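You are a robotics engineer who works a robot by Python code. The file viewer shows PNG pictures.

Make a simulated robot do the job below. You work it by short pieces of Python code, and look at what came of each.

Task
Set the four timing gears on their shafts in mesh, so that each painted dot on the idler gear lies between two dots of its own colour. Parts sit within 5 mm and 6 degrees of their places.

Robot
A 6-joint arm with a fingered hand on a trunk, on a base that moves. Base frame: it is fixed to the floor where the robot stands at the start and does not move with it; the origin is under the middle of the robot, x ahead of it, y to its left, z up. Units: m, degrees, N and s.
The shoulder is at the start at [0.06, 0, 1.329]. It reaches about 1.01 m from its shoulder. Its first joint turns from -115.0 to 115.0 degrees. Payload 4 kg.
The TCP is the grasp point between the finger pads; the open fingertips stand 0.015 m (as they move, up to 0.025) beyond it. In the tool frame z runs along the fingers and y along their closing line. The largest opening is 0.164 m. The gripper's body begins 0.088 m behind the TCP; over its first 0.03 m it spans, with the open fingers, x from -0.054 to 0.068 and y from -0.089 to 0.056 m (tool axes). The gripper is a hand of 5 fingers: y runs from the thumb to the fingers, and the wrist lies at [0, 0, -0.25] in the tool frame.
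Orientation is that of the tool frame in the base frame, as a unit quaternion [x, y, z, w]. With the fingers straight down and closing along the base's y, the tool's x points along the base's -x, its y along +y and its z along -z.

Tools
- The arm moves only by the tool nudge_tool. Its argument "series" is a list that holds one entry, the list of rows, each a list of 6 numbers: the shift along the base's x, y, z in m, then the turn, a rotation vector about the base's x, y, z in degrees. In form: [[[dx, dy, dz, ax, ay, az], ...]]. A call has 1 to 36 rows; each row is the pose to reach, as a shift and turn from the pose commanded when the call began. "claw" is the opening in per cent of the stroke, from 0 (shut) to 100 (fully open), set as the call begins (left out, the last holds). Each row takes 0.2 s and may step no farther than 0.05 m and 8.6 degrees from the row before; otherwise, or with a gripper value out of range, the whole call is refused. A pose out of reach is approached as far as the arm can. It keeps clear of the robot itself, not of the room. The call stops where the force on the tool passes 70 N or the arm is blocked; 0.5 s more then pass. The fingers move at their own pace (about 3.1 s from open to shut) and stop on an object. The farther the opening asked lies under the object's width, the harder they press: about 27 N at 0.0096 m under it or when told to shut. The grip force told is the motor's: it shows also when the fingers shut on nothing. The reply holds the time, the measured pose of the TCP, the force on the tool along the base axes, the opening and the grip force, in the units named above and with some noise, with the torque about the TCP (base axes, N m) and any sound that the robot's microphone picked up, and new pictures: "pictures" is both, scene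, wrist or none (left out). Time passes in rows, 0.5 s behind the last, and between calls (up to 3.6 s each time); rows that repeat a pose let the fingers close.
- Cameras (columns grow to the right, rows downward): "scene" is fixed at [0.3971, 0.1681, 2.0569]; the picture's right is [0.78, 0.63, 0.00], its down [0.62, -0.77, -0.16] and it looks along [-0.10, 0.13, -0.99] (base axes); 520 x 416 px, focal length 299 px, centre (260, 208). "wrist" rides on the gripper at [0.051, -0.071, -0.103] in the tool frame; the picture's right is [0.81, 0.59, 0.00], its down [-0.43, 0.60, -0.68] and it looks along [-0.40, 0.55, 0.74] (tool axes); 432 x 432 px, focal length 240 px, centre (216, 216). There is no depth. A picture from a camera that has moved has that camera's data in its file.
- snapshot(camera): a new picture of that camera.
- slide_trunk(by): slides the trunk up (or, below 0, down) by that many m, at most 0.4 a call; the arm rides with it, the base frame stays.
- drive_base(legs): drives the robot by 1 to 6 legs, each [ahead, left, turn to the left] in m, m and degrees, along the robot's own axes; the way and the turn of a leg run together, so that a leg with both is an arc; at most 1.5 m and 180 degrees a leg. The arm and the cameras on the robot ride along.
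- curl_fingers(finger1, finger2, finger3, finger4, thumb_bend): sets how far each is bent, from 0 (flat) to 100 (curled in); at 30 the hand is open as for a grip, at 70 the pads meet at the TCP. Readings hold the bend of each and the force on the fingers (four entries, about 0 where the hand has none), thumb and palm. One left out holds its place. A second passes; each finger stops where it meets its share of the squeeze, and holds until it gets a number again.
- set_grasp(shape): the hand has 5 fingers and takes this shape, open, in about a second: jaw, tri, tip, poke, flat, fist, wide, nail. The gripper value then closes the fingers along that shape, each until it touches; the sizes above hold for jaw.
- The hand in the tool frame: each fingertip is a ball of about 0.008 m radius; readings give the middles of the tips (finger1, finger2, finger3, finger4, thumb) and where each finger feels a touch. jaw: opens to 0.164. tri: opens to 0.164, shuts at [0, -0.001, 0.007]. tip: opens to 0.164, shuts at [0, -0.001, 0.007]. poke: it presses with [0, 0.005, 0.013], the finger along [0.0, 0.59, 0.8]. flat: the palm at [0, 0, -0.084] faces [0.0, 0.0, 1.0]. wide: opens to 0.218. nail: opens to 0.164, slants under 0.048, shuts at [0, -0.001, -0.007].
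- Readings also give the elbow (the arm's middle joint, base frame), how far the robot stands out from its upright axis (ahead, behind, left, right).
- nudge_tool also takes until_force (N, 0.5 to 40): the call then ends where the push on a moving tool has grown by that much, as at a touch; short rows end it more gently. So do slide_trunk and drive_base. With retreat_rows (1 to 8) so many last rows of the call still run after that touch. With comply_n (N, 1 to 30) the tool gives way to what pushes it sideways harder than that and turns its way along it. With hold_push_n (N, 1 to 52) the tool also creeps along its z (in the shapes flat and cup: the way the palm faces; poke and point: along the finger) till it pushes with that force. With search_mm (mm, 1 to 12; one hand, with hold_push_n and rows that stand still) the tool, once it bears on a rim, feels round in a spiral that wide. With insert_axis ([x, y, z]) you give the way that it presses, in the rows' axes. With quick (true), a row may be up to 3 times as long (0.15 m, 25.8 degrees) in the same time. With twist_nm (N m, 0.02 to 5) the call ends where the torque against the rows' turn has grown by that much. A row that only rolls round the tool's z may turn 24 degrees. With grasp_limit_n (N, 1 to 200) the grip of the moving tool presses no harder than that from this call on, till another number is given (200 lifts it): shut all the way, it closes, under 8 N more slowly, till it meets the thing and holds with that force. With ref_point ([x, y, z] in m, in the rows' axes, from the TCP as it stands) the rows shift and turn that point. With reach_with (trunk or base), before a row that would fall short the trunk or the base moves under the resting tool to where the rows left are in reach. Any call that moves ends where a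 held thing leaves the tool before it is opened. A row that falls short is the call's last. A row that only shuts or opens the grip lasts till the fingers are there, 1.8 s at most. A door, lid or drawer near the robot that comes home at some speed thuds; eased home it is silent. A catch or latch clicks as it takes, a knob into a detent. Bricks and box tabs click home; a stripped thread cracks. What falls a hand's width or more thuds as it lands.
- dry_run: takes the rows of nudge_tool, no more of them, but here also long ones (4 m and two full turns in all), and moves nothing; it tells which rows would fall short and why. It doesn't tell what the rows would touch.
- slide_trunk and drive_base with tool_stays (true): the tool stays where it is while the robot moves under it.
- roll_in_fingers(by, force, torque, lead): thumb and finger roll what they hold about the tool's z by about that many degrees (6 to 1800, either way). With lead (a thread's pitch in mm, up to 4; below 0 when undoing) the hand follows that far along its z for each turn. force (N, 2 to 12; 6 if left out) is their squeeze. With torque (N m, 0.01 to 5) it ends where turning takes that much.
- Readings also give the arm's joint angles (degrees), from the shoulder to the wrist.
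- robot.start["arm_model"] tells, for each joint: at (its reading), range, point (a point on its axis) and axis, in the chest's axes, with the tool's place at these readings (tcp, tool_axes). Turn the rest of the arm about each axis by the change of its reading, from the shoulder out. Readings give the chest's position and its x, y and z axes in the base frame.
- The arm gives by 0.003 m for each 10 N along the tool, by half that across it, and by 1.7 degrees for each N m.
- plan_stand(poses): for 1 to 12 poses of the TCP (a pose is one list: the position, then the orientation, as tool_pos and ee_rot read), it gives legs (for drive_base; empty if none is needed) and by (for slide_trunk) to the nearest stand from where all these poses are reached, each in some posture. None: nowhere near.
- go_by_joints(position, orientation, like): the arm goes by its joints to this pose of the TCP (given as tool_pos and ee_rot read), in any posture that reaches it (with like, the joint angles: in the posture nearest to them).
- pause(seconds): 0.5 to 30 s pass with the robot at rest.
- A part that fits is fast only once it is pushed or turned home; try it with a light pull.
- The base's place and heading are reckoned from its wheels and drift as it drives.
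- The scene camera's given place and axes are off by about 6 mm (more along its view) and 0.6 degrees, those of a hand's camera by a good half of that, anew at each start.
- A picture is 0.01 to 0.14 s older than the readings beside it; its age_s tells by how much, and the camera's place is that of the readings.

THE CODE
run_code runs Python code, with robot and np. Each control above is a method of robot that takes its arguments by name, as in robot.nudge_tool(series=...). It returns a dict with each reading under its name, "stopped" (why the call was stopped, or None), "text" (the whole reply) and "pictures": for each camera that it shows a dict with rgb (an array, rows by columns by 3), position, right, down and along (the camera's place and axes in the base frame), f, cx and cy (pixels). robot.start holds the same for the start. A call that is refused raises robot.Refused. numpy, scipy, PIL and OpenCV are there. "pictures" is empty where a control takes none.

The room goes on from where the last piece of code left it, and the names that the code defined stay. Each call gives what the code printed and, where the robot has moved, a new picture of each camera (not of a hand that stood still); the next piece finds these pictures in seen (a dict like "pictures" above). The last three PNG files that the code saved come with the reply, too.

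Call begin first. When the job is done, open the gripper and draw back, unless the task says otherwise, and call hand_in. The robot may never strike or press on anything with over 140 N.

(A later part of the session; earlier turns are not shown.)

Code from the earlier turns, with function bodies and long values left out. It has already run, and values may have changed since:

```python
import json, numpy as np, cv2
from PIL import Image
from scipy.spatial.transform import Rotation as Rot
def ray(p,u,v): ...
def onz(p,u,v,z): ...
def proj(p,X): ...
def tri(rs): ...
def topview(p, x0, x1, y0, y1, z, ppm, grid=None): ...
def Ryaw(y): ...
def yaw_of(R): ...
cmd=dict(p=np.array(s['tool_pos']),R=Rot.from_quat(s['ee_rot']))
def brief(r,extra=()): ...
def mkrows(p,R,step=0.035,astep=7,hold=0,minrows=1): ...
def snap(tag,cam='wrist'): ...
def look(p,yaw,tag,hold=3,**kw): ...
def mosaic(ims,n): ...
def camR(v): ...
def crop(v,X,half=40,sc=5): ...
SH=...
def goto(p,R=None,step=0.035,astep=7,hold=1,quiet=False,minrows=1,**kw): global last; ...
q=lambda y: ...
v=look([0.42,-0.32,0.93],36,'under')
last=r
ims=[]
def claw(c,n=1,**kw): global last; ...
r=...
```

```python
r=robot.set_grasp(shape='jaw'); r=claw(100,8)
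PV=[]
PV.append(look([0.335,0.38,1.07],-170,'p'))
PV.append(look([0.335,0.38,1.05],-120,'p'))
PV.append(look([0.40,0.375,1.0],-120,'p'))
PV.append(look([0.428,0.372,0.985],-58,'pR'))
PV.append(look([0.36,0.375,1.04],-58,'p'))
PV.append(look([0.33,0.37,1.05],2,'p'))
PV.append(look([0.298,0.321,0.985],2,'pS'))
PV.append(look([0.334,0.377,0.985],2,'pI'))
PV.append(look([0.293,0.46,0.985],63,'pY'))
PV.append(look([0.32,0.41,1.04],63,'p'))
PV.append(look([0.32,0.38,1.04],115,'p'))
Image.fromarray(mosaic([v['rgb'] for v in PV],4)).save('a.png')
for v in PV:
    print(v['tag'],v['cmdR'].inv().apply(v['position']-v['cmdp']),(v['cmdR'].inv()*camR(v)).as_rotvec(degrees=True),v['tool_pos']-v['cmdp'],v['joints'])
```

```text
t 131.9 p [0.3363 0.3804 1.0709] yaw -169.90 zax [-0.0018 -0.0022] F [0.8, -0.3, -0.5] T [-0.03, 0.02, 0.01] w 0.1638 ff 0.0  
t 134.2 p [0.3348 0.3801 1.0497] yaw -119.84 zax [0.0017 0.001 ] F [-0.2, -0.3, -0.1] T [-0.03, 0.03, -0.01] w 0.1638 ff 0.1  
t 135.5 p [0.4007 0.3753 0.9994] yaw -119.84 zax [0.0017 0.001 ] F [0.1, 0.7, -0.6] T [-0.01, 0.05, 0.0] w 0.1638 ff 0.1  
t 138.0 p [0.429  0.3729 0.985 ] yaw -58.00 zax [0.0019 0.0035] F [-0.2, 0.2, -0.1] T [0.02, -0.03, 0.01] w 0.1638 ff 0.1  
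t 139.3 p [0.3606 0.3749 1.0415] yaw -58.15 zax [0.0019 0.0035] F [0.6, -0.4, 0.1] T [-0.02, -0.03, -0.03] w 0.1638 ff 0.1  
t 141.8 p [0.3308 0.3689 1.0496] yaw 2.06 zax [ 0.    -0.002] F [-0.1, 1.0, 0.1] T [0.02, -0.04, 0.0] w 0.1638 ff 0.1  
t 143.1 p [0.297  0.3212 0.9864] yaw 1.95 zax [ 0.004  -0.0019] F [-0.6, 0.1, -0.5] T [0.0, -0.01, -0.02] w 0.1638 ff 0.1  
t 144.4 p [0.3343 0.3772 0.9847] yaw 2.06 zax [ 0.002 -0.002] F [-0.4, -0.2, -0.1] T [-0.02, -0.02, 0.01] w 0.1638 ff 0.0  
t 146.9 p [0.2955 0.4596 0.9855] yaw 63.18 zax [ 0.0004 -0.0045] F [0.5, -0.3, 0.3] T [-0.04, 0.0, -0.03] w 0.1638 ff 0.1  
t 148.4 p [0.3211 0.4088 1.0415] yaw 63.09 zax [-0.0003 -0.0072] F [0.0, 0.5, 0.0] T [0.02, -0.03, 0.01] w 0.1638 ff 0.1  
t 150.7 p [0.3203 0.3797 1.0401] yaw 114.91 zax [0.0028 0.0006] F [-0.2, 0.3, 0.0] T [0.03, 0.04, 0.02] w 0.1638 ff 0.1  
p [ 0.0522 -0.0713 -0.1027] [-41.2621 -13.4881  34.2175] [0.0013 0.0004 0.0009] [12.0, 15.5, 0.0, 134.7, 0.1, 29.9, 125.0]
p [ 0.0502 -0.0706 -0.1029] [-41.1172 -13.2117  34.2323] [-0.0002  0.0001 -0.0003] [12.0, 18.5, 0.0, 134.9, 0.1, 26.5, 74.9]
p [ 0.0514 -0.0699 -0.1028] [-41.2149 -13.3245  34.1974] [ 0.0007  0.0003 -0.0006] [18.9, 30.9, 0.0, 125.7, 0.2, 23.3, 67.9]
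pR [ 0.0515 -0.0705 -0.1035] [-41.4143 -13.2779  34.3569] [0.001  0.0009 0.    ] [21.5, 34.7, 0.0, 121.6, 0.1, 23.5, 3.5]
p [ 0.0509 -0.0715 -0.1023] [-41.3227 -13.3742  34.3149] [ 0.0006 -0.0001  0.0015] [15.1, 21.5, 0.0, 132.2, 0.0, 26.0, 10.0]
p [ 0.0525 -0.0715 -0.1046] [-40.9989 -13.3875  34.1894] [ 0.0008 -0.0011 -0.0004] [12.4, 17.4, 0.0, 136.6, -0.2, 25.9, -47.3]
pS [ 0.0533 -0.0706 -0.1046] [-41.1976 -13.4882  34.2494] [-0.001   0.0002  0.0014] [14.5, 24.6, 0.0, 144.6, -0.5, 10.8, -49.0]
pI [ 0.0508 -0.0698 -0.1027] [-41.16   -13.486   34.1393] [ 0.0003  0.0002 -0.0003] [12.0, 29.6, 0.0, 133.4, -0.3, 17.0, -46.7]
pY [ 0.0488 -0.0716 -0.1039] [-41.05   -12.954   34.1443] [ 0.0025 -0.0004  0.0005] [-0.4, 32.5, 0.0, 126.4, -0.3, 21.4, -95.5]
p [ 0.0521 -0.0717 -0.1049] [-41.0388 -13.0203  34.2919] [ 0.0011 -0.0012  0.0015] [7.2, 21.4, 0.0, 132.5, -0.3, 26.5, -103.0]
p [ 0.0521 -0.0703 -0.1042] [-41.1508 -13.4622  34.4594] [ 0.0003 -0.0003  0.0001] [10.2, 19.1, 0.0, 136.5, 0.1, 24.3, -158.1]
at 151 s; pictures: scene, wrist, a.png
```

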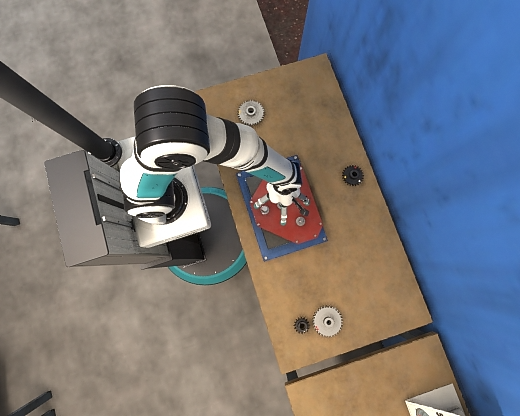

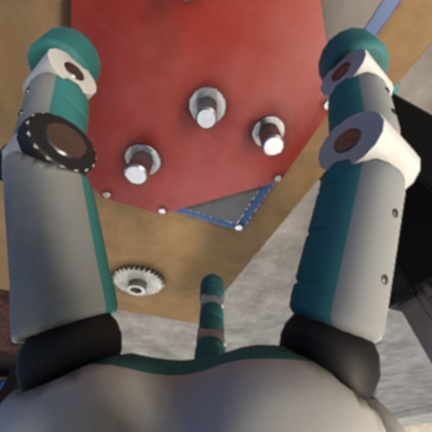

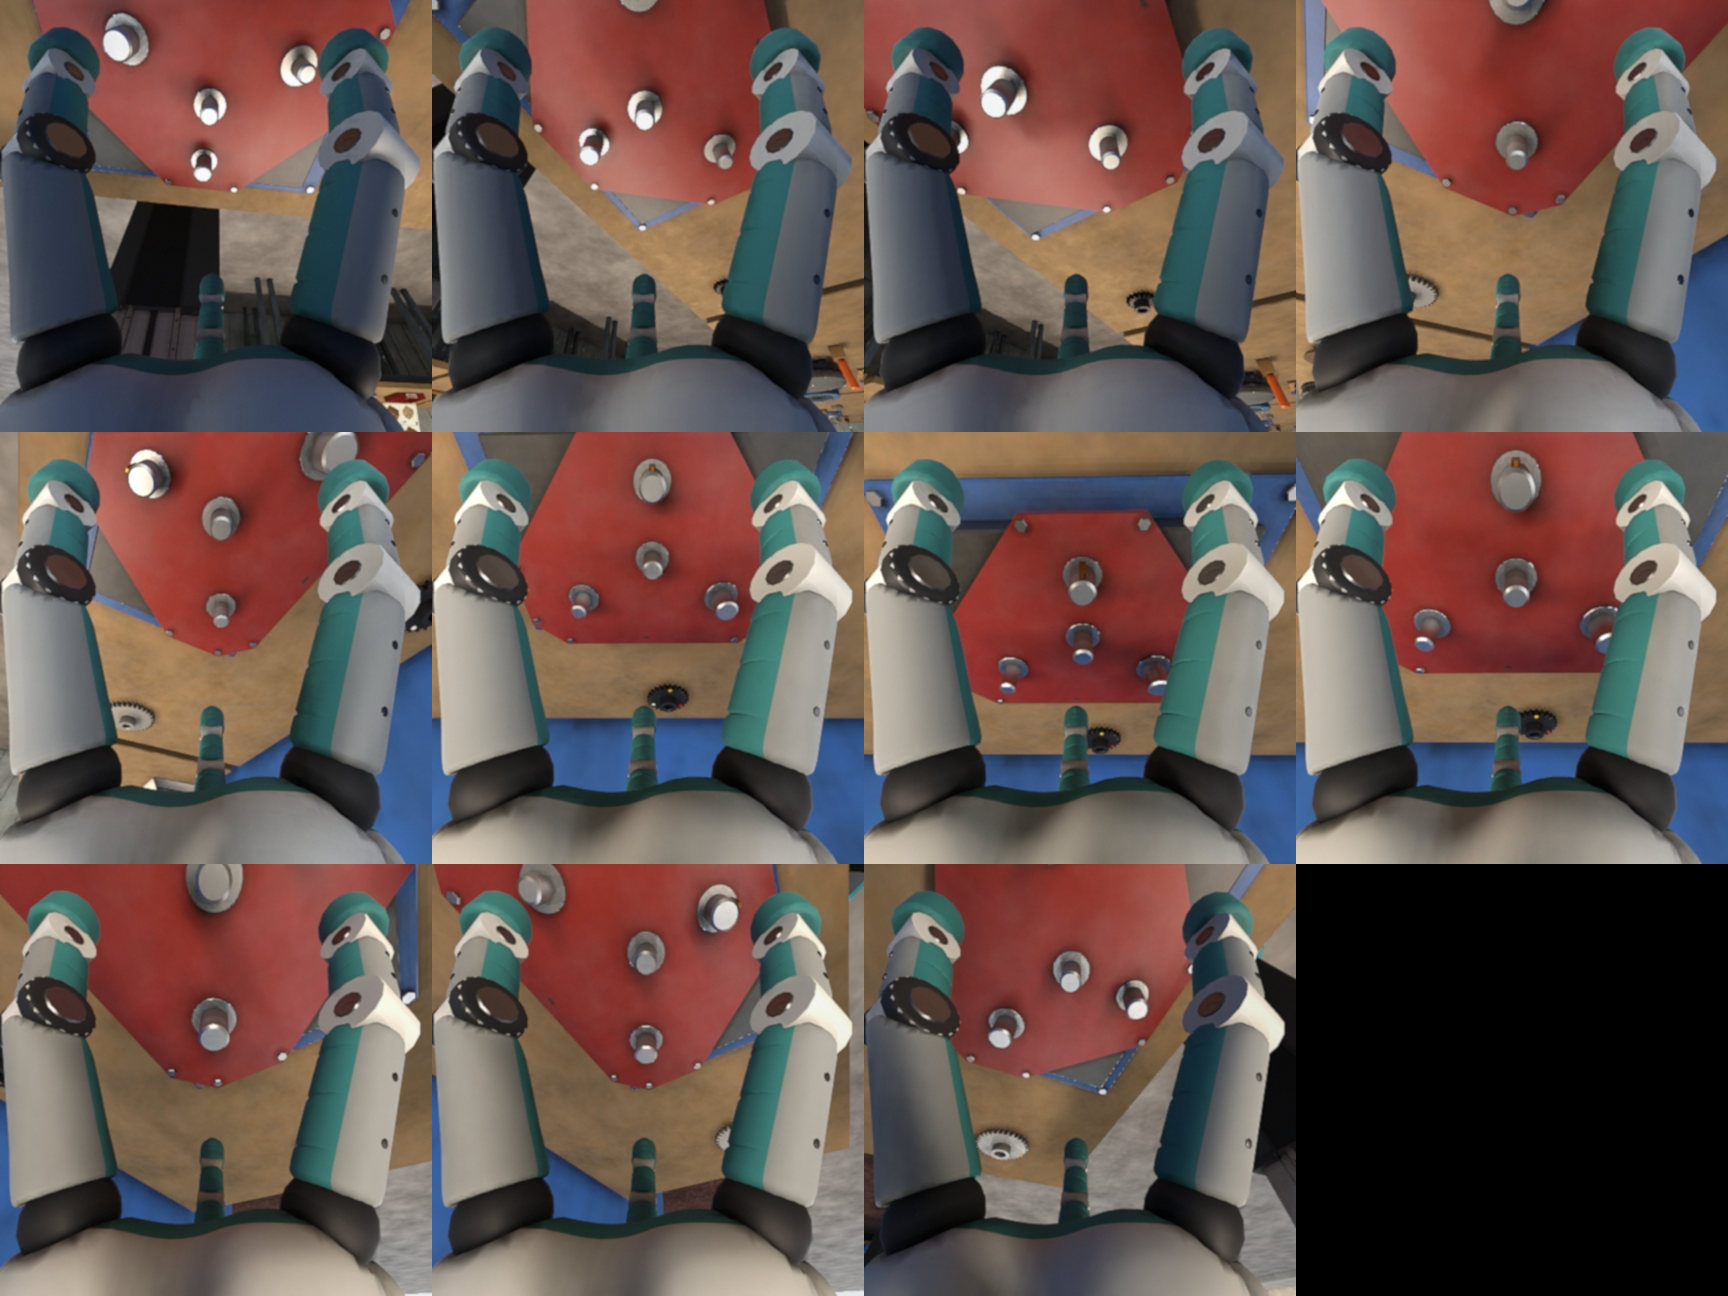

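```python
from scipy.optimize import least_squares
from scipy import ndimage as ndi
# finger mask for the open jaw (True = blocked)
def polymask(polys):
    m=np.zeros((432,432),np.uint8)
    for P in polys: cv2.fillPoly(m,[np.array(P,np.int32)],1)
    return m>0
MOPEN=polymask([[(0,432),(0,120),(22,40),(45,22),(85,24),(104,55),(102,100),(96,135),(100,190),(124,310),(130,345),(195,352),(195,270),(228,270),(228,345),(275,335),(286,290),(312,170),(314,140),(322,120),(314,55),(335,22),(375,24),(394,55),(400,120),(432,150),(432,432)]])
def samp(img,uv):
    uv=np.asarray(uv)
    if img.ndim==2: return ndi.map_coordinates(img,[uv[...,1]-.5,uv[...,0]-.5],order=1,mode='nearest')
    return np.stack([samp(img[...,k],uv) for k in range(img.shape[2])],-1)
def circ(c,r,z,th): return np.stack([c[0]+r*np.cos(th),c[1]+r*np.sin(th),np.full_like(th,z)],-1)
def redness(v):
    f=v['rgb'].astype(float); return (f[...,0]-0.5*(f[...,1]+f[...,2]))
def visible(uv,mask):
    ok=(uv[...,0]>3)&(uv[...,0]<429)&(uv[...,1]>3)&(uv[...,1]<429)
    i=np.clip(uv.astype(int),0,431)
    return ok&~mask[i[...,1],i[...,0]]
def coarse(v,c,r,z,far):
    a=np.arctan2(c[1]-v['position'][1],c[0]-v['position'][0])
    th=a+(np.radians(np.arange(-95,96,8)) if far else np.radians(np.arange(60,301,8)))
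    red=ndi.gaussian_filter(redness(v),0.7)
    uo=proj(v,circ(c,r+0.0012,z,th));ui=proj(v,circ(c,r-0.0012,z,th))
    if visible(uo,MOPEN).mean()<0.95: return None
    best=(-1e9,)
    for du in np.arange(-9,9.1,.5):
        for dv in np.arange(-9,9.1,.5):
            sc=np.mean(np.minimum(samp(red,uo+[du,dv])-samp(red,ui+[du,dv]),50))
            if sc>best[0]: best=(sc,du,dv)
    return proj(v,[c[0],c[1],z])+best[1:],best
rt=dict(Y=0.0105,I=0.0085,S=0.0105,R=0.0075); rc=dict(Y=0.0195,I=0.0175,S=0.0175,R=0.017)
for n in SH:
    for far,r_,z in [(1,rt[n],0.94),(0,rc[n],0.90)]:
        rs=[];bs=[]
        for v in PV:
            o=coarse(v,SH[n],r_,z,far)
            if o: rs.append(ray(v,*o[0]));bs.append(np.round(o[1]).tolist())
        X,e=tri(rs); print(n,far,X,np.round(np.array(e)*1e3,1),bs)
```

```text
Y 1 [0.2915 0.4661 0.941 ] [2.3 2.4 1.6 1.2 0.8] [[33.0, -9.0, -5.0], [39.0, 3.0, 2.0], [35.0, -4.0, 9.0], [32.0, -2.0, 6.0], [30.0, -6.0, 3.0]]
Y 0 [0.2914 0.4659 0.9079] [1.2 1.4 2.5 1.2 1.5] [[27.0, -9.0, -4.0], [33.0, 5.0, 6.0], [12.0, -4.0, 9.0], [29.0, -2.0, 9.0], [29.0, -7.0, 7.0]]
I 1 [0.332  0.382  0.9364] [2.9 1.4 3.  2.3 1.4 3.7 1.6 2.7 3.5] [[37.0, -8.0, -6.0], [36.0, -2.0, -8.0], [49.0, 4.0, -9.0], [36.0, 6.0, -2.0], [38.0, 4.0, 3.0], [47.0, 4.0, -4.0], [49.0, 5.0, 2.0], [22.0, 2.0, 8.0], [36.0, -9.0, 5.0]]
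I 0 [0.3327 0.383  0.9039] [3.3 2.2 2.7 2.6 0.4 3.1 1.9 1.7 3.8] [[26.0, -7.0, -4.0], [28.0, -1.0, -6.0], [32.0, 2.0, -5.0], [38.0, 4.0, 0.0], [37.0, 4.0, 6.0], [38.0, 4.0, 3.0], [42.0, 4.0, 9.0], [21.0, -4.0, 9.0], [35.0, -8.0, 8.0]]
S 1 [0.2961 0.3268 0.934 ] [3.9 1.9 1.8 1.7 3.2 2.8 2.4 2.9] [[33.0, -6.0, -6.0], [33.0, -1.0, -8.0], [43.0, 8.0, -2.0], [28.0, 4.0, 5.0], [47.0, 4.0, -4.0], [38.0, 4.0, 9.0], [18.0, -9.0, 9.0], [34.0, -9.0, 2.0]]
S 0 [0.2954 0.3277 0.9065] [2.5 0.9 3.1 1.4 2.9 3.1] [[24.0, -6.0, -1.0], [26.0, -2.0, -4.0], [34.0, 4.0, 1.0], [35.0, 5.0, 8.0], [33.0, 4.0, 6.0], [26.0, -8.0, 8.0]]
R 1 [0.4271 0.3761 0.9329] [1.9 0.9 2.7 0.7 1.3 2.  1.1] [[34.0, -2.0, -8.0], [36.0, 0.0, -8.0], [49.0, 6.0, -4.0], [39.0, 3.0, -5.0], [48.0, 6.0, -1.0], [47.0, 6.0, -6.0], [50.0, 8.0, -3.0]]
R 0 [0.4269 0.3769 0.9016] [3.1 0.1 3.1 1.1 1.4 2.  1.7] [[22.0, -1.0, -4.0], [26.0, 1.0, -4.0], [36.0, 6.0, 2.0], [28.0, 3.0, -0.0], [37.0, 4.0, 4.0], [37.0, 4.0, 1.0], [44.0, 6.0, 5.0]]
at 151 s; pictures: none, as the robot has not moved
```

```python
Rm0=Rot.from_matrix(np.array([[0.809,0.5878,0],[-0.4326,0.5962,-0.6763],[-0.3978,0.5469,0.7367]]).T)
pm0=np.array([0.0514,-0.0708,-0.103])
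def mkcam(v,p,R,pm,Rm):
    M=(R*Rm).as_matrix()
    d=dict(v); d.update(position=p+R.apply(pm),right=M[:,0],down=M[:,1],along=M[:,2]); return d
def edges(img,uv,nrm,rng=2.5,signed=0,thr=4):
    t=np.arange(-rng-0.75,rng+0.76,0.25)
    P=uv[:,None,:]+t[None,:,None]*nrm[:,None,:]
    pr=samp(img,P)
    g=(pr[:,6:]-pr[:,:-6])/1.5; tt=t[3:-3]
    if g.ndim==3: g=np.linalg.norm(g,axis=-1)
    elif signed: g=g*signed
    else: g=np.abs(g)
    k=np.argmax(g*(1-0.15*(tt/rng)**2),1); ok=(k>0)&(k<len(tt)-1)
    k=np.clip(k,1,len(tt)-2); i=np.arange(len(k))
    a,b,c=g[i,k-1],g[i,k],g[i,k+1]
    d=np.clip(0.5*(a-c)/np.minimum(a-2*b+c,-1e-6),-1,1)
    ok&=b>thr
    return uv+(tt[k]+0.25*d)[:,None]*nrm,ok,b
def circ_uvn(cam,c,r,z,th):
    uv=proj(cam,circ(c,r,z,th)); t=proj(cam,circ(c,r,z,th+0.01))-uv
    n=np.stack([t[:,1],-t[:,0]],1); n/=np.linalg.norm(n,axis=1)[:,None]
    o=proj(cam,circ(c,r*1.05,z,th))-uv; n*=np.sign((n*o).sum(1))[:,None]
    return uv,n
names=['Y','I','S','R']
def unpack(x,NV):
    g=dict(pm=pm0+x[0:3]*1e-3,Rm=Rm0*Rot.from_rotvec(x[3:6],degrees=True),Rb=Rot.from_rotvec([x[6],x[7],0],degrees=True))
    g['c']={n:x[8+2*i:10+2*i]*1e-3 for i,n in enumerate(names)}
    g['rt']={n:x[16+i]*1e-3 for i,n in enumerate(names)}; g['rc']={n:x[20+i]*1e-3 for i,n in enumerate(names)}
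    g['zt']={n:x[24+i]*1e-3 for i,n in enumerate(names)}; g['zc']=x[28]*1e-3; g['zp']=x[29]*1e-3
    g['n']=x[30:].reshape(NV,6); return g
def cams(g,V):
    return [mkcam(v,v['cmdp']+n[:3]*1e-3,Rot.from_rotvec(n[3:],degrees=True)*g['Rb']*v['cmdR'],g['pm'],g['Rm']) for v,n in zip(V,g['n'])]
x=np.r_[np.zeros(8),291.5,466,332.3,382.5,295.8,327.2,427,376.5,10.5,8.5,10.5,7.5,19.5,17.5,17.5,17,937,937,937,937,906,904,np.zeros(6*len(PV))]
def geo(g,n,kind): return {'t':(g['c'][n],g['rt'][n],g['zt'][n]),'c':(g['c'][n],g['rc'][n],g['zc']),'p':(g['c'][n],g['rc'][n],g['zp'])}[kind]
def measure(g,V,rng):
    M=[]
    for i,cam in enumerate(cams(g,V)):
        red=ndi.gaussian_filter(redness(cam),0.5)
        for n in names:
            c=g['c'][n]; d=c-cam['position'][:2]; a=np.arctan2(d[1],d[0])
            if np.linalg.norm(d)/(cam['position'][2]-0.92)<0.2: continue
            for kind,ths in [('t',np.arange(-60,61,10)),('c',np.r_[np.arange(55,86,8),np.arange(-85,-54,8)]),('p',np.arange(100,261,8))]:
                th=a+np.radians(ths); uv,nr=circ_uvn(cam,*geo(g,n,kind),th)
                e,ok,b=edges(red,uv,nr,rng,1,6); ok&=visible(uv,MOPEN)
                if kind=='t':
                    Q=np.array([onz(cam,*u,g['zc'])[:2] for u in uv]); ok&=np.linalg.norm(Q-c,axis=1)>g['rc'][n]+0.003
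                if kind=='c':
                    Q=np.array([onz(cam,*u,g['zt'][n])[:2] for u in uv]); ok&=np.linalg.norm(Q-c,axis=1)>g['rt'][n]+0.003
                if ok.sum(): M.append((i,n,kind,th[ok],e[ok],nr[ok]))
    return M
def res(x,V,M):
    g=unpack(x,len(V)); C=cams(g,V); out=[]
    for i,n,kind,th,e,nr in M: out.append(((proj(C[i],circ(*geo(g,n,kind),th))-e)*nr).sum(1)/0.4)
    return np.concatenate(out+[x[:3]/3.5,x[3:6]/0.4,x[6:8]/0.3,(g['n']/[1,1,1,.2,.2,.2]).ravel()])
import time
t0=time.time()
for rng in [6,4,2.5,2]:
    M=measure(unpack(x,len(PV)),PV,rng)
    sol=least_squares(res,x,args=(PV,M),loss='soft_l1',max_nfev=12); x=sol.x
    print(rng,len(sol.fun),np.median(np.abs(sol.fun))*0.4,time.time()-t0)
G=unpack(x,len(PV)); print(x[:8]); print(x[8:30]); print(G['n'])
C=cams(G,PV)
def overlay(cam,X,curves,half=36,sc=6,pts=None):
    im=crop(cam,X,half,sc).copy(); u0=proj(cam,X)-half
    for P in curves:
        for u in (proj(cam,P)-u0)*sc-0.5:
            cv2.circle(im,(int(round(u[0])),int(round(u[1]))),1,(0,255,0),-1)
    return im
TH=np.radians(np.arange(0,360,10.))
ims=[overlay(C[i],[*G['c'][n],0.92],[circ(*geo(G,n,k),TH) for k in 'tc']) for i,n in [(3,'R'),(6,'S'),(7,'I'),(8,'Y'),(2,'I'),(4,'S')]]
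Image.fromarray(mosaic(ims,3)).save('a.png')
```

```text
6 1170 0.2160866849050284 9.838677883148193
4 1250 0.14905724302235948 21.045032024383545
2.5 1262 0.14899990750324815 27.40705943107605
2 1264 0.15152449633378198 31.636348962783813
[ 6.0861 -2.6856  0.0265  0.0593 -0.074  -0.3809 -0.1412 -0.0902]
[287.226  471.306  331.9367 384.1003 293.7782 325.3589 429.9439 378.9333  11.875    9.5883  10.4093   8.4614  20.4161  18.3919  17.3922  18.4189 922.9649
 922.3956 923.4026 921.9744 891.1457 889.733 ]
[[-0.2194  0.0831 -0.1901  0.002   0.004   0.0351]
 [-0.0226 -0.2983 -0.1511 -0.0323  0.0526  0.0655]
 [-0.2059  0.217  -1.2619  0.0242 -0.0783  0.002 ]
 [ 0.4885  0.1983  0.411   0.1065 -0.0096 -0.0019]
 [ 0.046   0.4042  0.1271  0.0035 -0.1636 -0.1096]
 [-0.0394 -0.2024  0.4255 -0.0818 -0.0424  0.0685]
 [-1.8032 -0.1013  2.137  -0.1805  0.0519 -0.0448]
 [ 0.7436  0.5963 -0.9797 -0.0612  0.0223 -0.042 ]
 [ 1.146  -0.2251  0.6135 -0.0297 -0.0628 -0.0046]
 [ 0.0816 -1.5443  0.0898  0.0532  0.1147  0.1144]
 [-0.6829  0.2778 -0.7426  0.1119  0.0467 -0.0439]]
at 151 s; pictures: a.png
```

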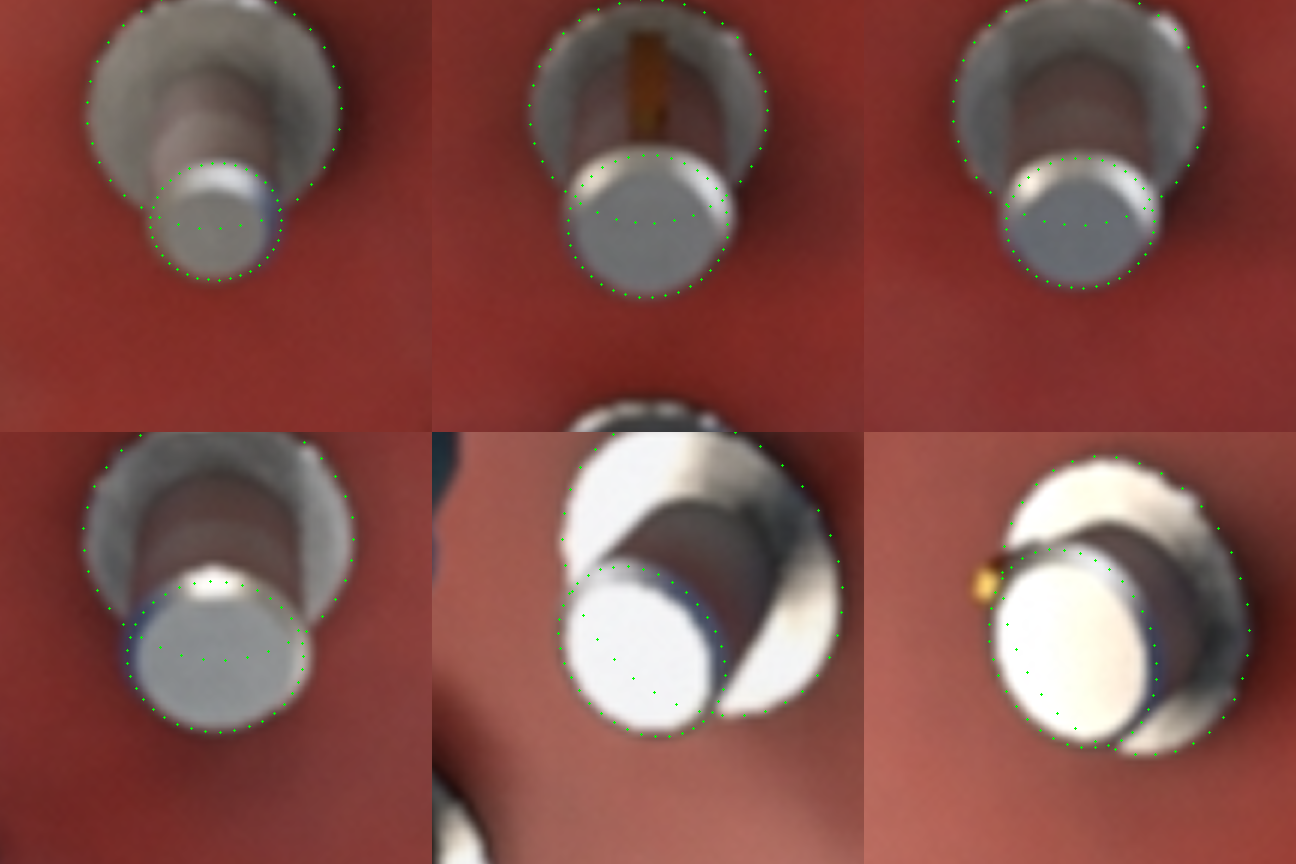

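```python
def camof(v): return mkcam(v,v['cmdp'],G['Rb']*v['cmdR'],G['pm'],G['Rm'])
r=goto([0.25,0.50,1.04],60)
r=goto([-0.021,0.625,1.02],60)
GY=[]
GY.append(look([-0.021,0.625,0.93],70,'y'))
GY.append(look([-0.021,0.625,0.93],-20,'y'))
GY.append(look([-0.021,0.625,0.93],-110,'y'))
r=goto([-0.021,0.625,1.02],-60)
r=goto([0.485,0.676,1.02],-60)
GI=[]
GI.append(look([0.485,0.676,0.915],-120,'i'))
GI.append(look([0.485,0.676,0.915],0,'i'))
GI.append(look([0.485,0.676,0.915],120,'i'))
Image.fromarray(mosaic([crop(camof(v),[-0.021,0.625,0.84],85,3) for v in GY]+[crop(camof(v),[0.485,0.676,0.84],85,3) for v in GI],3)).save('b.png')
```

```text
t 152.8 p [0.2498 0.5008 1.0393] yaw 60.10 zax [-0.0017 -0.001 ] F [0.3, -0.1, -0.6] T [-0.02, 0.03, 0.0] w 0.1638 ff 0.1  
t 155.8 p [-0.021   0.6263  1.0207] yaw 60.16 zax [ 0.001  -0.0017] F [1.1, 0.1, 0.1] T [0.01, -0.04, 0.01] w 0.1638 ff 0.0  
t 157.1 p [-0.0194  0.6247  0.9307] yaw 69.89 zax [-0.001  -0.0056] F [0.3, 0.6, 0.0] T [-0.03, -0.03, -0.07] w 0.1638 ff 0.2  
t 160.4 p [-0.0211  0.6249  0.9293] yaw -19.92 zax [-0.0013  0.0043] F [0.2, 0.4, 0.1] T [0.01, -0.01, 0.04] w 0.1638 ff 0.0  
t 163.7 p [-0.0204  0.6243  0.9291] yaw -110.11 zax [-0.0039  0.0021] F [0.4, 0.1, 0.0] T [-0.01, 0.01, -0.02] w 0.1638 ff 0.1  
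t 165.7 p [-0.0198  0.6232  1.0215] yaw -59.75 zax [-0.0015  0.0055] F [0.4, 0.9, -0.4] T [0.0, 0.03, 0.0] w 0.1638 ff 0.2  
t 170.0 p [0.4852 0.6779 1.016 ] yaw -60.00 zax [-0.0015  0.0055] F [0.6, 0.2, -0.5] T [0.0, 0.02, 0.01] w 0.1638 ff 0.0  
t 172.5 p [0.485  0.6768 0.9161] yaw -120.00 zax [ 0.0003 -0.0045] F [-0.5, 0.3, -1.0] T [-0.01, -0.03, 0.02] w 0.1638 ff 0.1  
t 176.8 p [0.485  0.6756 0.9139] yaw -0.23 zax [-0.004  0.   ] F [0.7, 0.1, -0.7] T [-0.02, 0.01, 0.03] w 0.1638 ff 0.0  
t 181.1 p [0.4852 0.6745 0.9165] yaw 119.74 zax [ 0.0004 -0.0072] F [-0.2, -0.6, -0.9] T [0.01, 0.0, 0.02] w 0.1638 ff 0.0
at 181 s; pictures: scene, wrist, b.png
```

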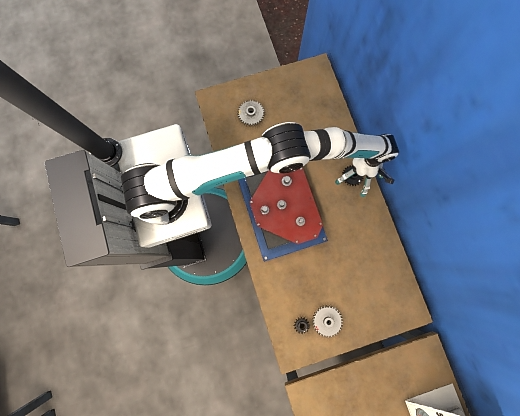

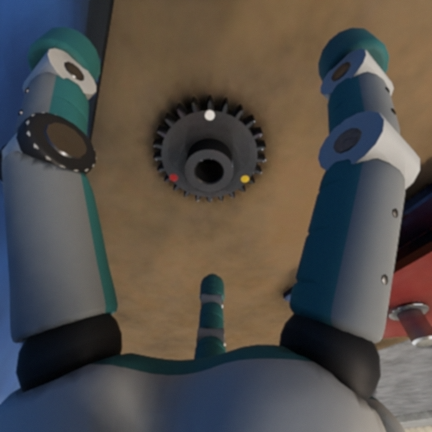

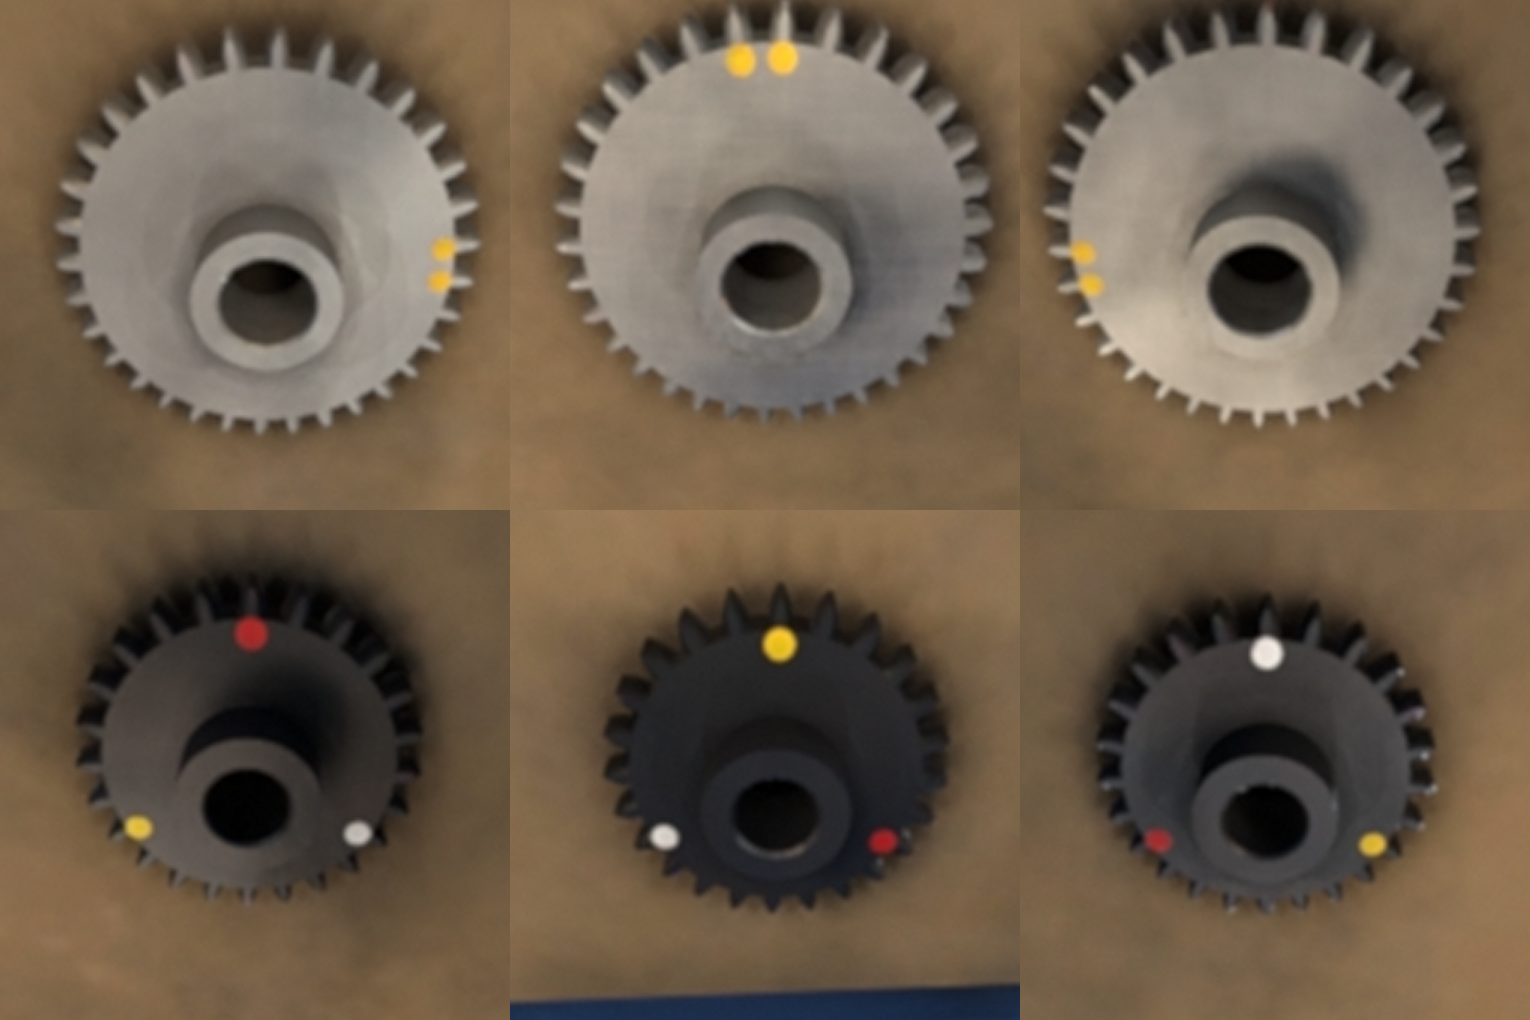

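```python
def dotimg(v,col):
    f=v['rgb'].astype(float);R_,G_,B_=f[...,0],f[...,1],f[...,2]
    if col=='r': return R_-np.maximum(G_,B_)*1.3
    if col=='y': return 0.5*(R_+G_)-1.6*B_
    return np.minimum(np.minimum(R_,G_),B_)
def dot_at(v,uv,col,rad=6):
    im=dotimg(v,col); uv=np.array(uv,float)
    yy,xx=np.mgrid[0:im.shape[0],0:im.shape[1]]+0.5
    for it in range(4):
        d=np.hypot(xx-uv[0],yy-uv[1]); m=d<rad
        hi=np.percentile(im[m],92); lo=np.percentile(im[d<rad+2],25)
        w=np.clip((im-(lo+0.4*(hi-lo)))/(0.4*(hi-lo)),0,1)*m
        uv=np.array([(w*xx).sum(),(w*yy).sum()])/w.sum()
    return uv
def fromcrop(cam,X,half,sc,px): return proj(cam,X)-half+(np.array(px)+0.5)/sc
CI=[camof(v) for v in GI]; CY=[camof(v) for v in GY]
XI=[0.485,0.676,0.84];XY=[-0.021,0.625,0.84]
pk=dict(r=[(251,634),(883,841),(1158,840)],y=[(138,827),(779,644),(1372,844)],w=[(357,833),(664,836),(1267,652)],hub=[(247,808),(775,816),(1265,822)])
DI={}
for k,L in pk.items():
    rs=[]
    for i,(a,b) in enumerate(L):
        uv=fromcrop(CI[i],XI,85,3,(a-510*i,b-510))
        if k!='hub': uv=dot_at(CI[i],uv,k,7)
        rs.append(ray(CI[i],*uv))
    X,e=tri(rs); DI[k]=X; print('idler',k,X,np.round(np.array(e)*1e3,2))
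c=(DI['r']+DI['y']+DI['w'])/3; print(c,[(np.linalg.norm(DI[k]-c),np.degrees(np.arctan2(*(DI[k]-c)[1::-1]))) for k in 'ryw'])
pk=dict(y1=[(443,248),(782,58),(1083,253)],y2=[(439,281),(741,61),(1091,285)],hub=[(267,302),(772,286),(1260,290)])
DY={}
for k,L in pk.items():
    rs=[]
    for i,(a,b) in enumerate(L):
        uv=fromcrop(CY[i],XY,85,3,(a-510*i,b))
        if k!='hub': uv=dot_at(CY[i],uv,'y',5.5)
        rs.append(ray(CY[i],*uv))
    X,e=tri(rs); DY[k]=X; print('Y',k,X,np.round(np.array(e)*1e3,2))
for k in ['y1','y2']: d=(DY[k]-DY['hub'])[:2]; print(np.linalg.norm(d),np.degrees(np.arctan2(d[1],d[0])))
def tv(cam,c,z,h=0.065,ppm=4000): 
    im=topview(cam,c[0]-h,c[0]+h+1e-9,c[1]-h,c[1]+h+1e-9,z,ppm); return im
def gam(im,g=0.6): return (255*(im/255.)**g).astype(np.uint8)
Image.fromarray(mosaic([gam(tv(k,c,c[2])) for k in CI]+[tv(k,DY['hub'],DY['y1'][2]) for k in CY],3)).save('a.png')
Image.fromarray(mosaic([gam(tv(k,c,DI['hub'][2],0.025,10000)) for k in CI]+[tv(k,DY['hub'],DY['hub'][2],0.025,10000) for k in CY],3)).save('b.png')
```

```text
idler r [0.4694 0.7101 0.8488] [0.39 0.39 0.4 ]
idler y [0.4618 0.6502 0.8484] [0.6  0.15 0.65]
idler w [0.5175 0.6736 0.8492] [0.47 0.07 0.5 ]
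idler hub [0.4829 0.6779 0.8658] [0.45 0.24 0.47]
[0.4829 0.678  0.8488] [(np.float64(0.03482900410156068), np.float64(112.74460084273461)), (np.float64(0.03487908090747326), np.float64(-127.19982638380222)), (np.float64(0.034825643673995085), np.float64(-7.15926179741959))]
Y y1 [-0.0654  0.5965  0.8407] [3.3  4.09 1.7 ]
Y y2 [-0.0618  0.5946  0.8549] [2.38 3.12 1.18]
Y hub [-0.0249  0.6248  0.8641] [0.43 0.46 0.07]
0.04939306552327816 -145.0209120546259
0.04768081978630051 -140.67765942470166
at 181 s; pictures: a.png, b.png
```

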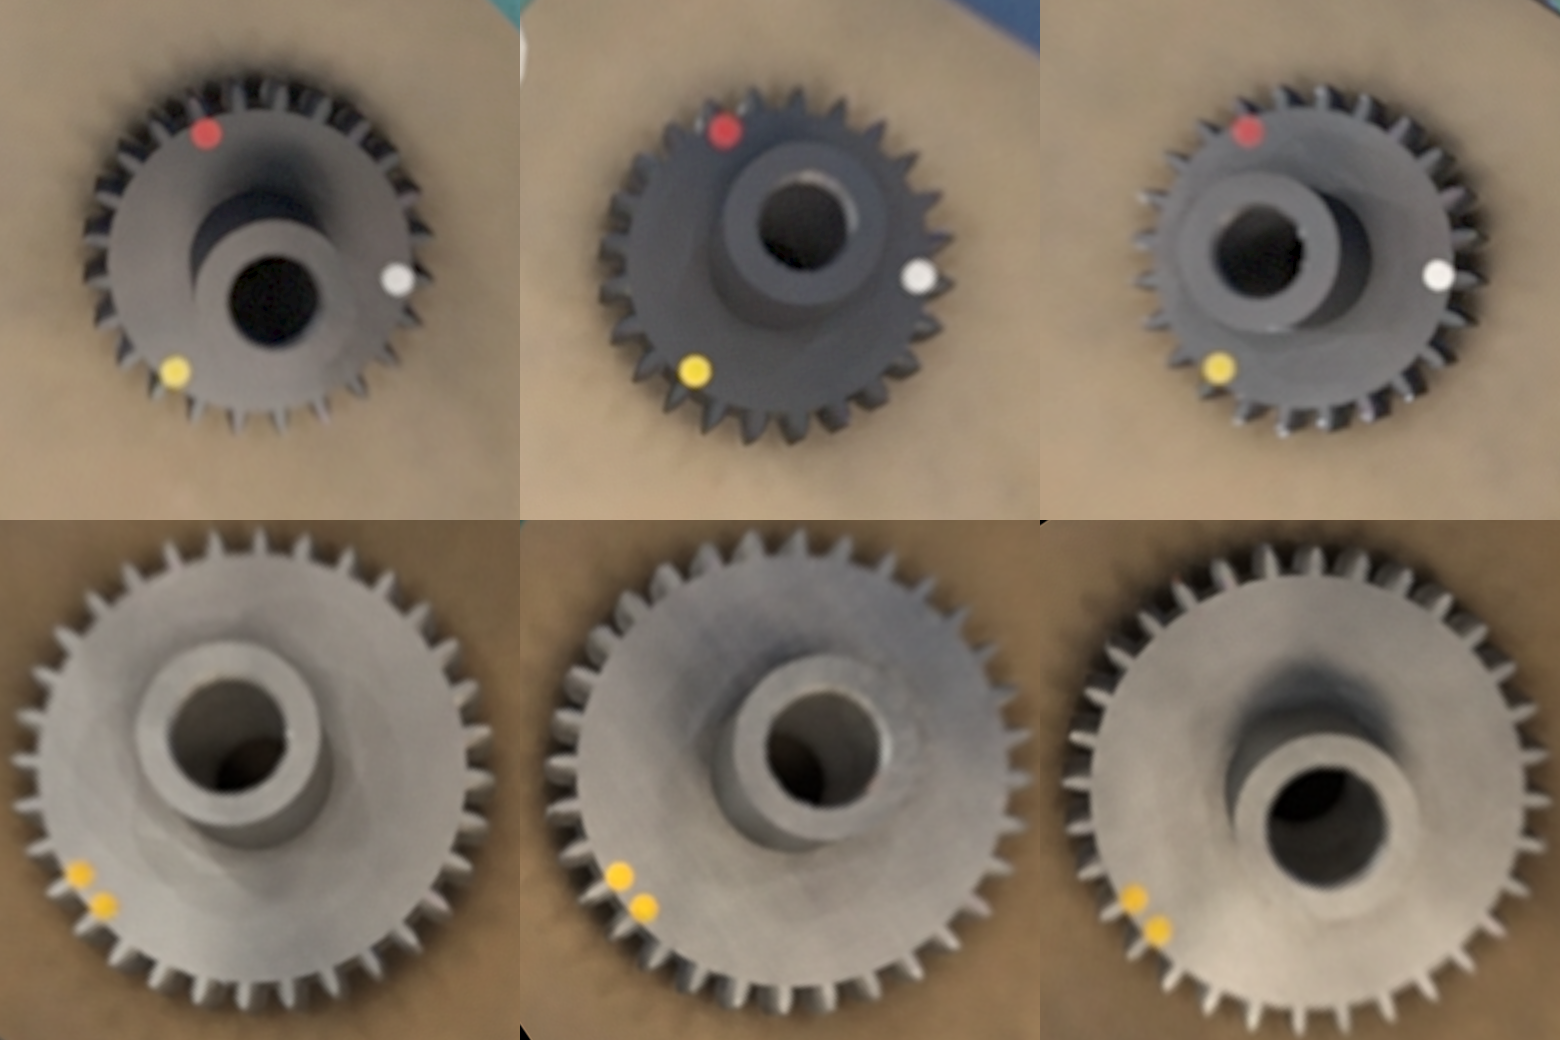

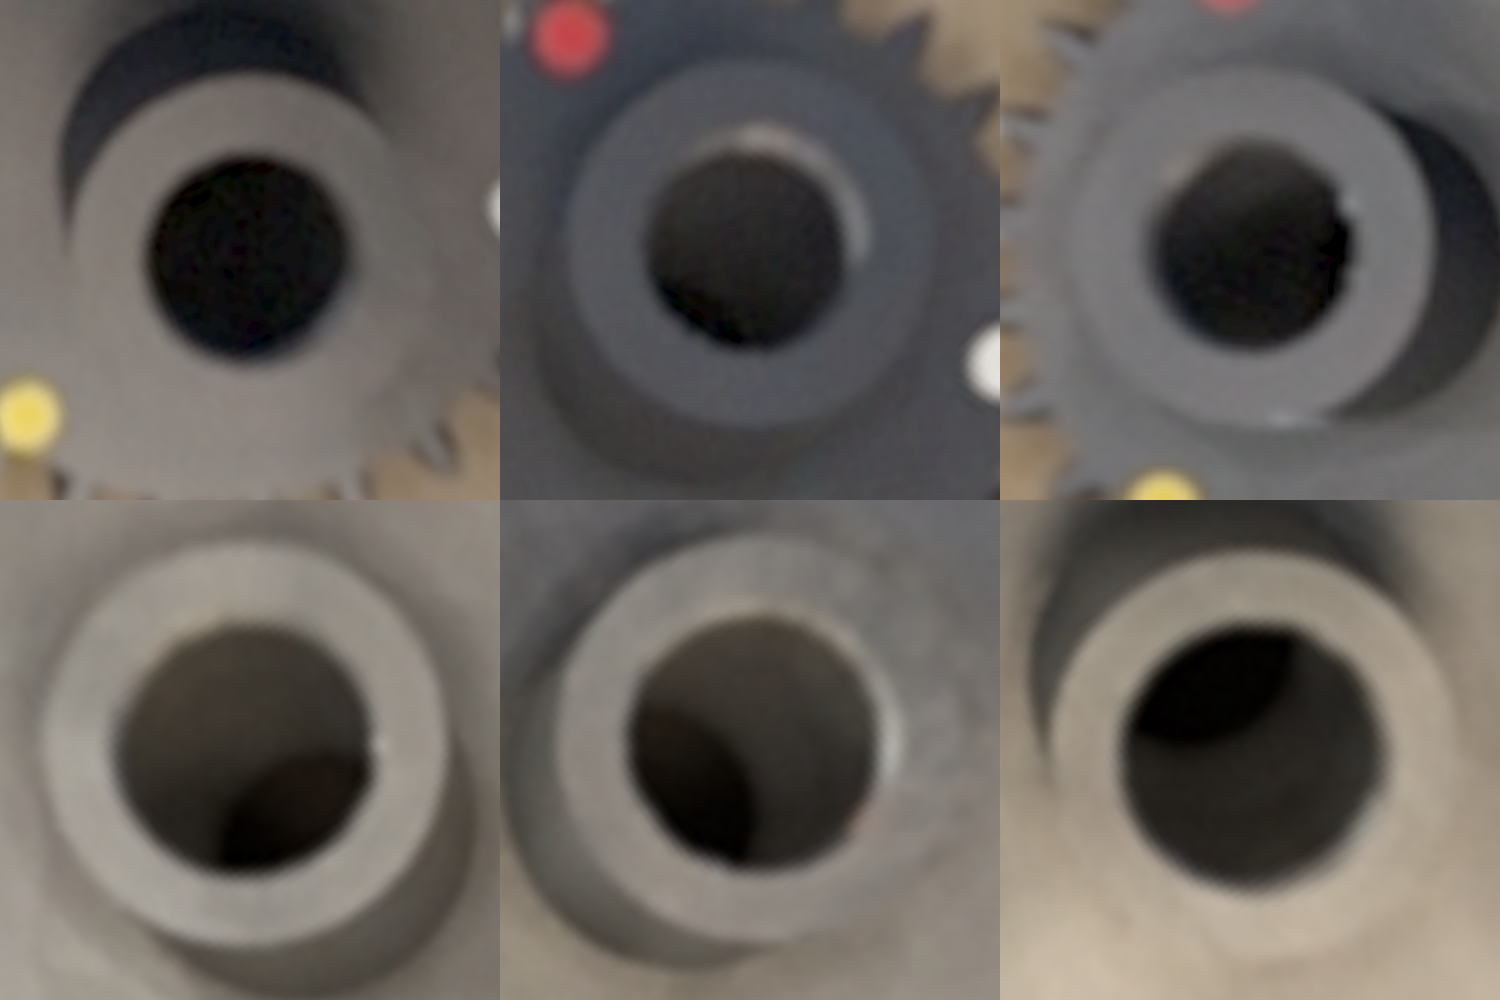

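```python
r=goto([0.4829,0.678,0.90],120,claw=33,hold=10)
r=goto([0.4829,0.678,0.876],120,step=0.008,hold=2)
T=[]
for z in np.arange(0.874,0.852,-0.001):
    r=goto([0.4829,0.678,z],120,hold=2,quiet=True,pictures='wrist')
    T.append((z,r))
    print('%.4f'%z,r['tool_pos'],r.get('mean force'),r['finger forces'],np.round(np.mean(r['fingertips'],0),4))
    if r['mean force'][2]>2.0 or sum(r['finger forces'])>2.5: break
v=look([0.4829,0.678,z+0.003],120,'itouch')
```

```text
t 183.8 p [0.4836 0.678  0.9014] yaw 119.74 zax [ 0.0004 -0.0072] F [-0.3, -0.7, 0.7] T [-0.01, 0.04, -0.04] w 0.054 ff 0.1  
t 185.1 p [0.4842 0.6781 0.8767] yaw 119.74 zax [ 0.0004 -0.0072] F [0.3, -0.5, -0.9] T [0.02, -0.03, 0.04] w 0.0531 ff 0.1  
0.8740 [0.4824, 0.6789, 0.8746] [0.2, 0.33, -0.28] [0.0, 0.0, 0.1, 0.1, 0.0, 0.1] [ 0.0001 -0.0001  0.0071]
0.8730 [0.4836, 0.6788, 0.8741] [-0.25, -0.11, -0.19] [0.0, 0.0, 0.0, 0.1, 0.0, 0.1] [ 0.0001 -0.0001  0.0071]
0.8720 [0.4839, 0.6776, 0.8719] [-0.1, 0.0, -0.34] [0.0, 0.0, 0.0, 0.0, 0.0, 0.0] [ 0.0001 -0.0001  0.0071]
0.8710 [0.4848, 0.6767, 0.8704] [-0.3, 0.18, -0.26] [0.1, 0.0, 0.0, 0.1, 0.0, 0.1] [ 0.0001 -0.0001  0.0071]
0.8700 [0.4837, 0.6767, 0.8706] [0.18, -0.29, -0.17] [0.0, 0.1, 0.0, 0.1, 0.0, 0.0] [ 0.0001 -0.0001  0.0071]
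0.8690 [0.4844, 0.6776, 0.8685] [-0.05, 0.2, 0.07] [0.1, 0.0, 0.0, 0.0, 0.0, 0.0] [ 0.0001 -0.0001  0.0071]
0.8680 [0.4844, 0.6775, 0.8684] [-0.01, -0.22, 0.3] [0.0, 0.0, 0.1, 0.0, 0.0, 0.1] [ 0.0001 -0.0001  0.0071]
0.8670 [0.4851, 0.6772, 0.8676] [-0.24, -0.18, 2.12] [0.1, 0.0, 0.0, 1.2, 1.4, 0.0] [ 0.0002 -0.0003  0.0068]
t 192.0 p [0.4842 0.6769 0.8693] yaw 119.74 zax [ 0.0004 -0.0072] F [0.6, -0.6, 0.6] T [0.0, 0.02, -0.01] w 0.054 ff 0.1
at 192 s; pictures: scene, wrist
```

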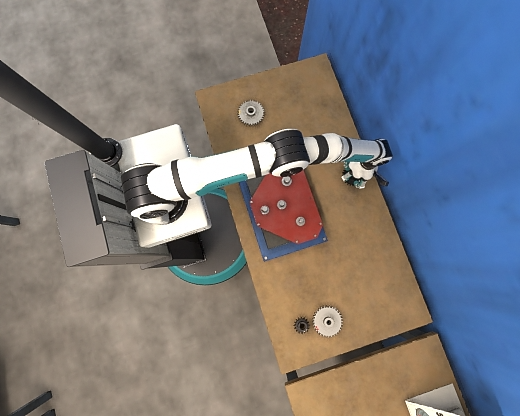

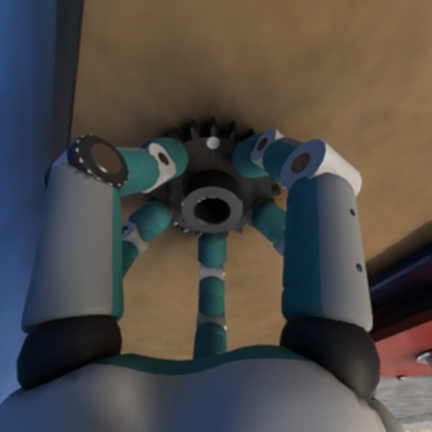

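```python
r=goto([0.4829,0.678,0.90],120,step=0.015)
r=goto([0.4829,0.678,1.02],60,claw=100)
r=goto([0.678,0.07,1.02],-45)
GS=[]
GS.append(look([0.678,0.07,0.905],45,'s'))
GS.append(look([0.678,0.07,0.905],-45,'s'))
GS.append(look([0.678,0.07,0.905],-135,'s'))
GS.append(look([0.678,0.07,0.905],-225,'s'))
CS=[camof(v) for v in GS]
Image.fromarray(mosaic([gam(tv(k,[0.678,0.07],0.8485,0.04,5000)) for k in CS]+[gam(tv(k,[0.678,0.07],0.866,0.04,5000)) for k in CS],4)).save('a.png')
```

```text
t 193.0 p [0.4833 0.6775 0.8987] yaw 119.74 zax [-0.0003 -0.0045] F [-0.5, -0.5, 1.1] T [-0.02, -0.03, -0.02] w 0.054 ff 0.0  
t 195.1 p [0.4834 0.6783 1.0201] yaw 59.75 zax [-0.0027  0.0007] F [-0.2, -0.5, 0.2] T [0.01, -0.01, 0.01] w 0.1632 ff 0.0  
t 200.2 p [0.6778 0.0675 1.0207] yaw -44.77 zax [0.0015 0.0037] F [-0.3, 0.5, 0.2] T [-0.03, 0.01, 0.0] w 0.1635 ff 0.0  
t 203.6 p [0.6797 0.0704 0.9059] yaw 44.82 zax [-0.0018 -0.0008] F [-0.1, -0.2, -0.8] T [0.01, 0.0, -0.03] w 0.1635 ff 0.1  
t 206.9 p [0.6781 0.07   0.9037] yaw -44.92 zax [-0.0011  0.0026] F [-1.0, 0.3, -0.1] T [0.0, -0.01, 0.02] w 0.1635 ff 0.0  
t 210.2 p [0.678  0.0703 0.904 ] yaw -134.97 zax [0.0018 0.0008] F [0.3, 0.1, 0.3] T [0.02, 0.0, 0.02] w 0.1635 ff 0.1  
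t 213.5 p [0.6793 0.0698 0.906 ] yaw 134.82 zax [-0.0045 -0.0003] F [-0.2, -0.8, -0.2] T [0.0, 0.0, 0.0] w 0.1635 ff 0.1
at 214 s; pictures: scene, wrist, a.png
```

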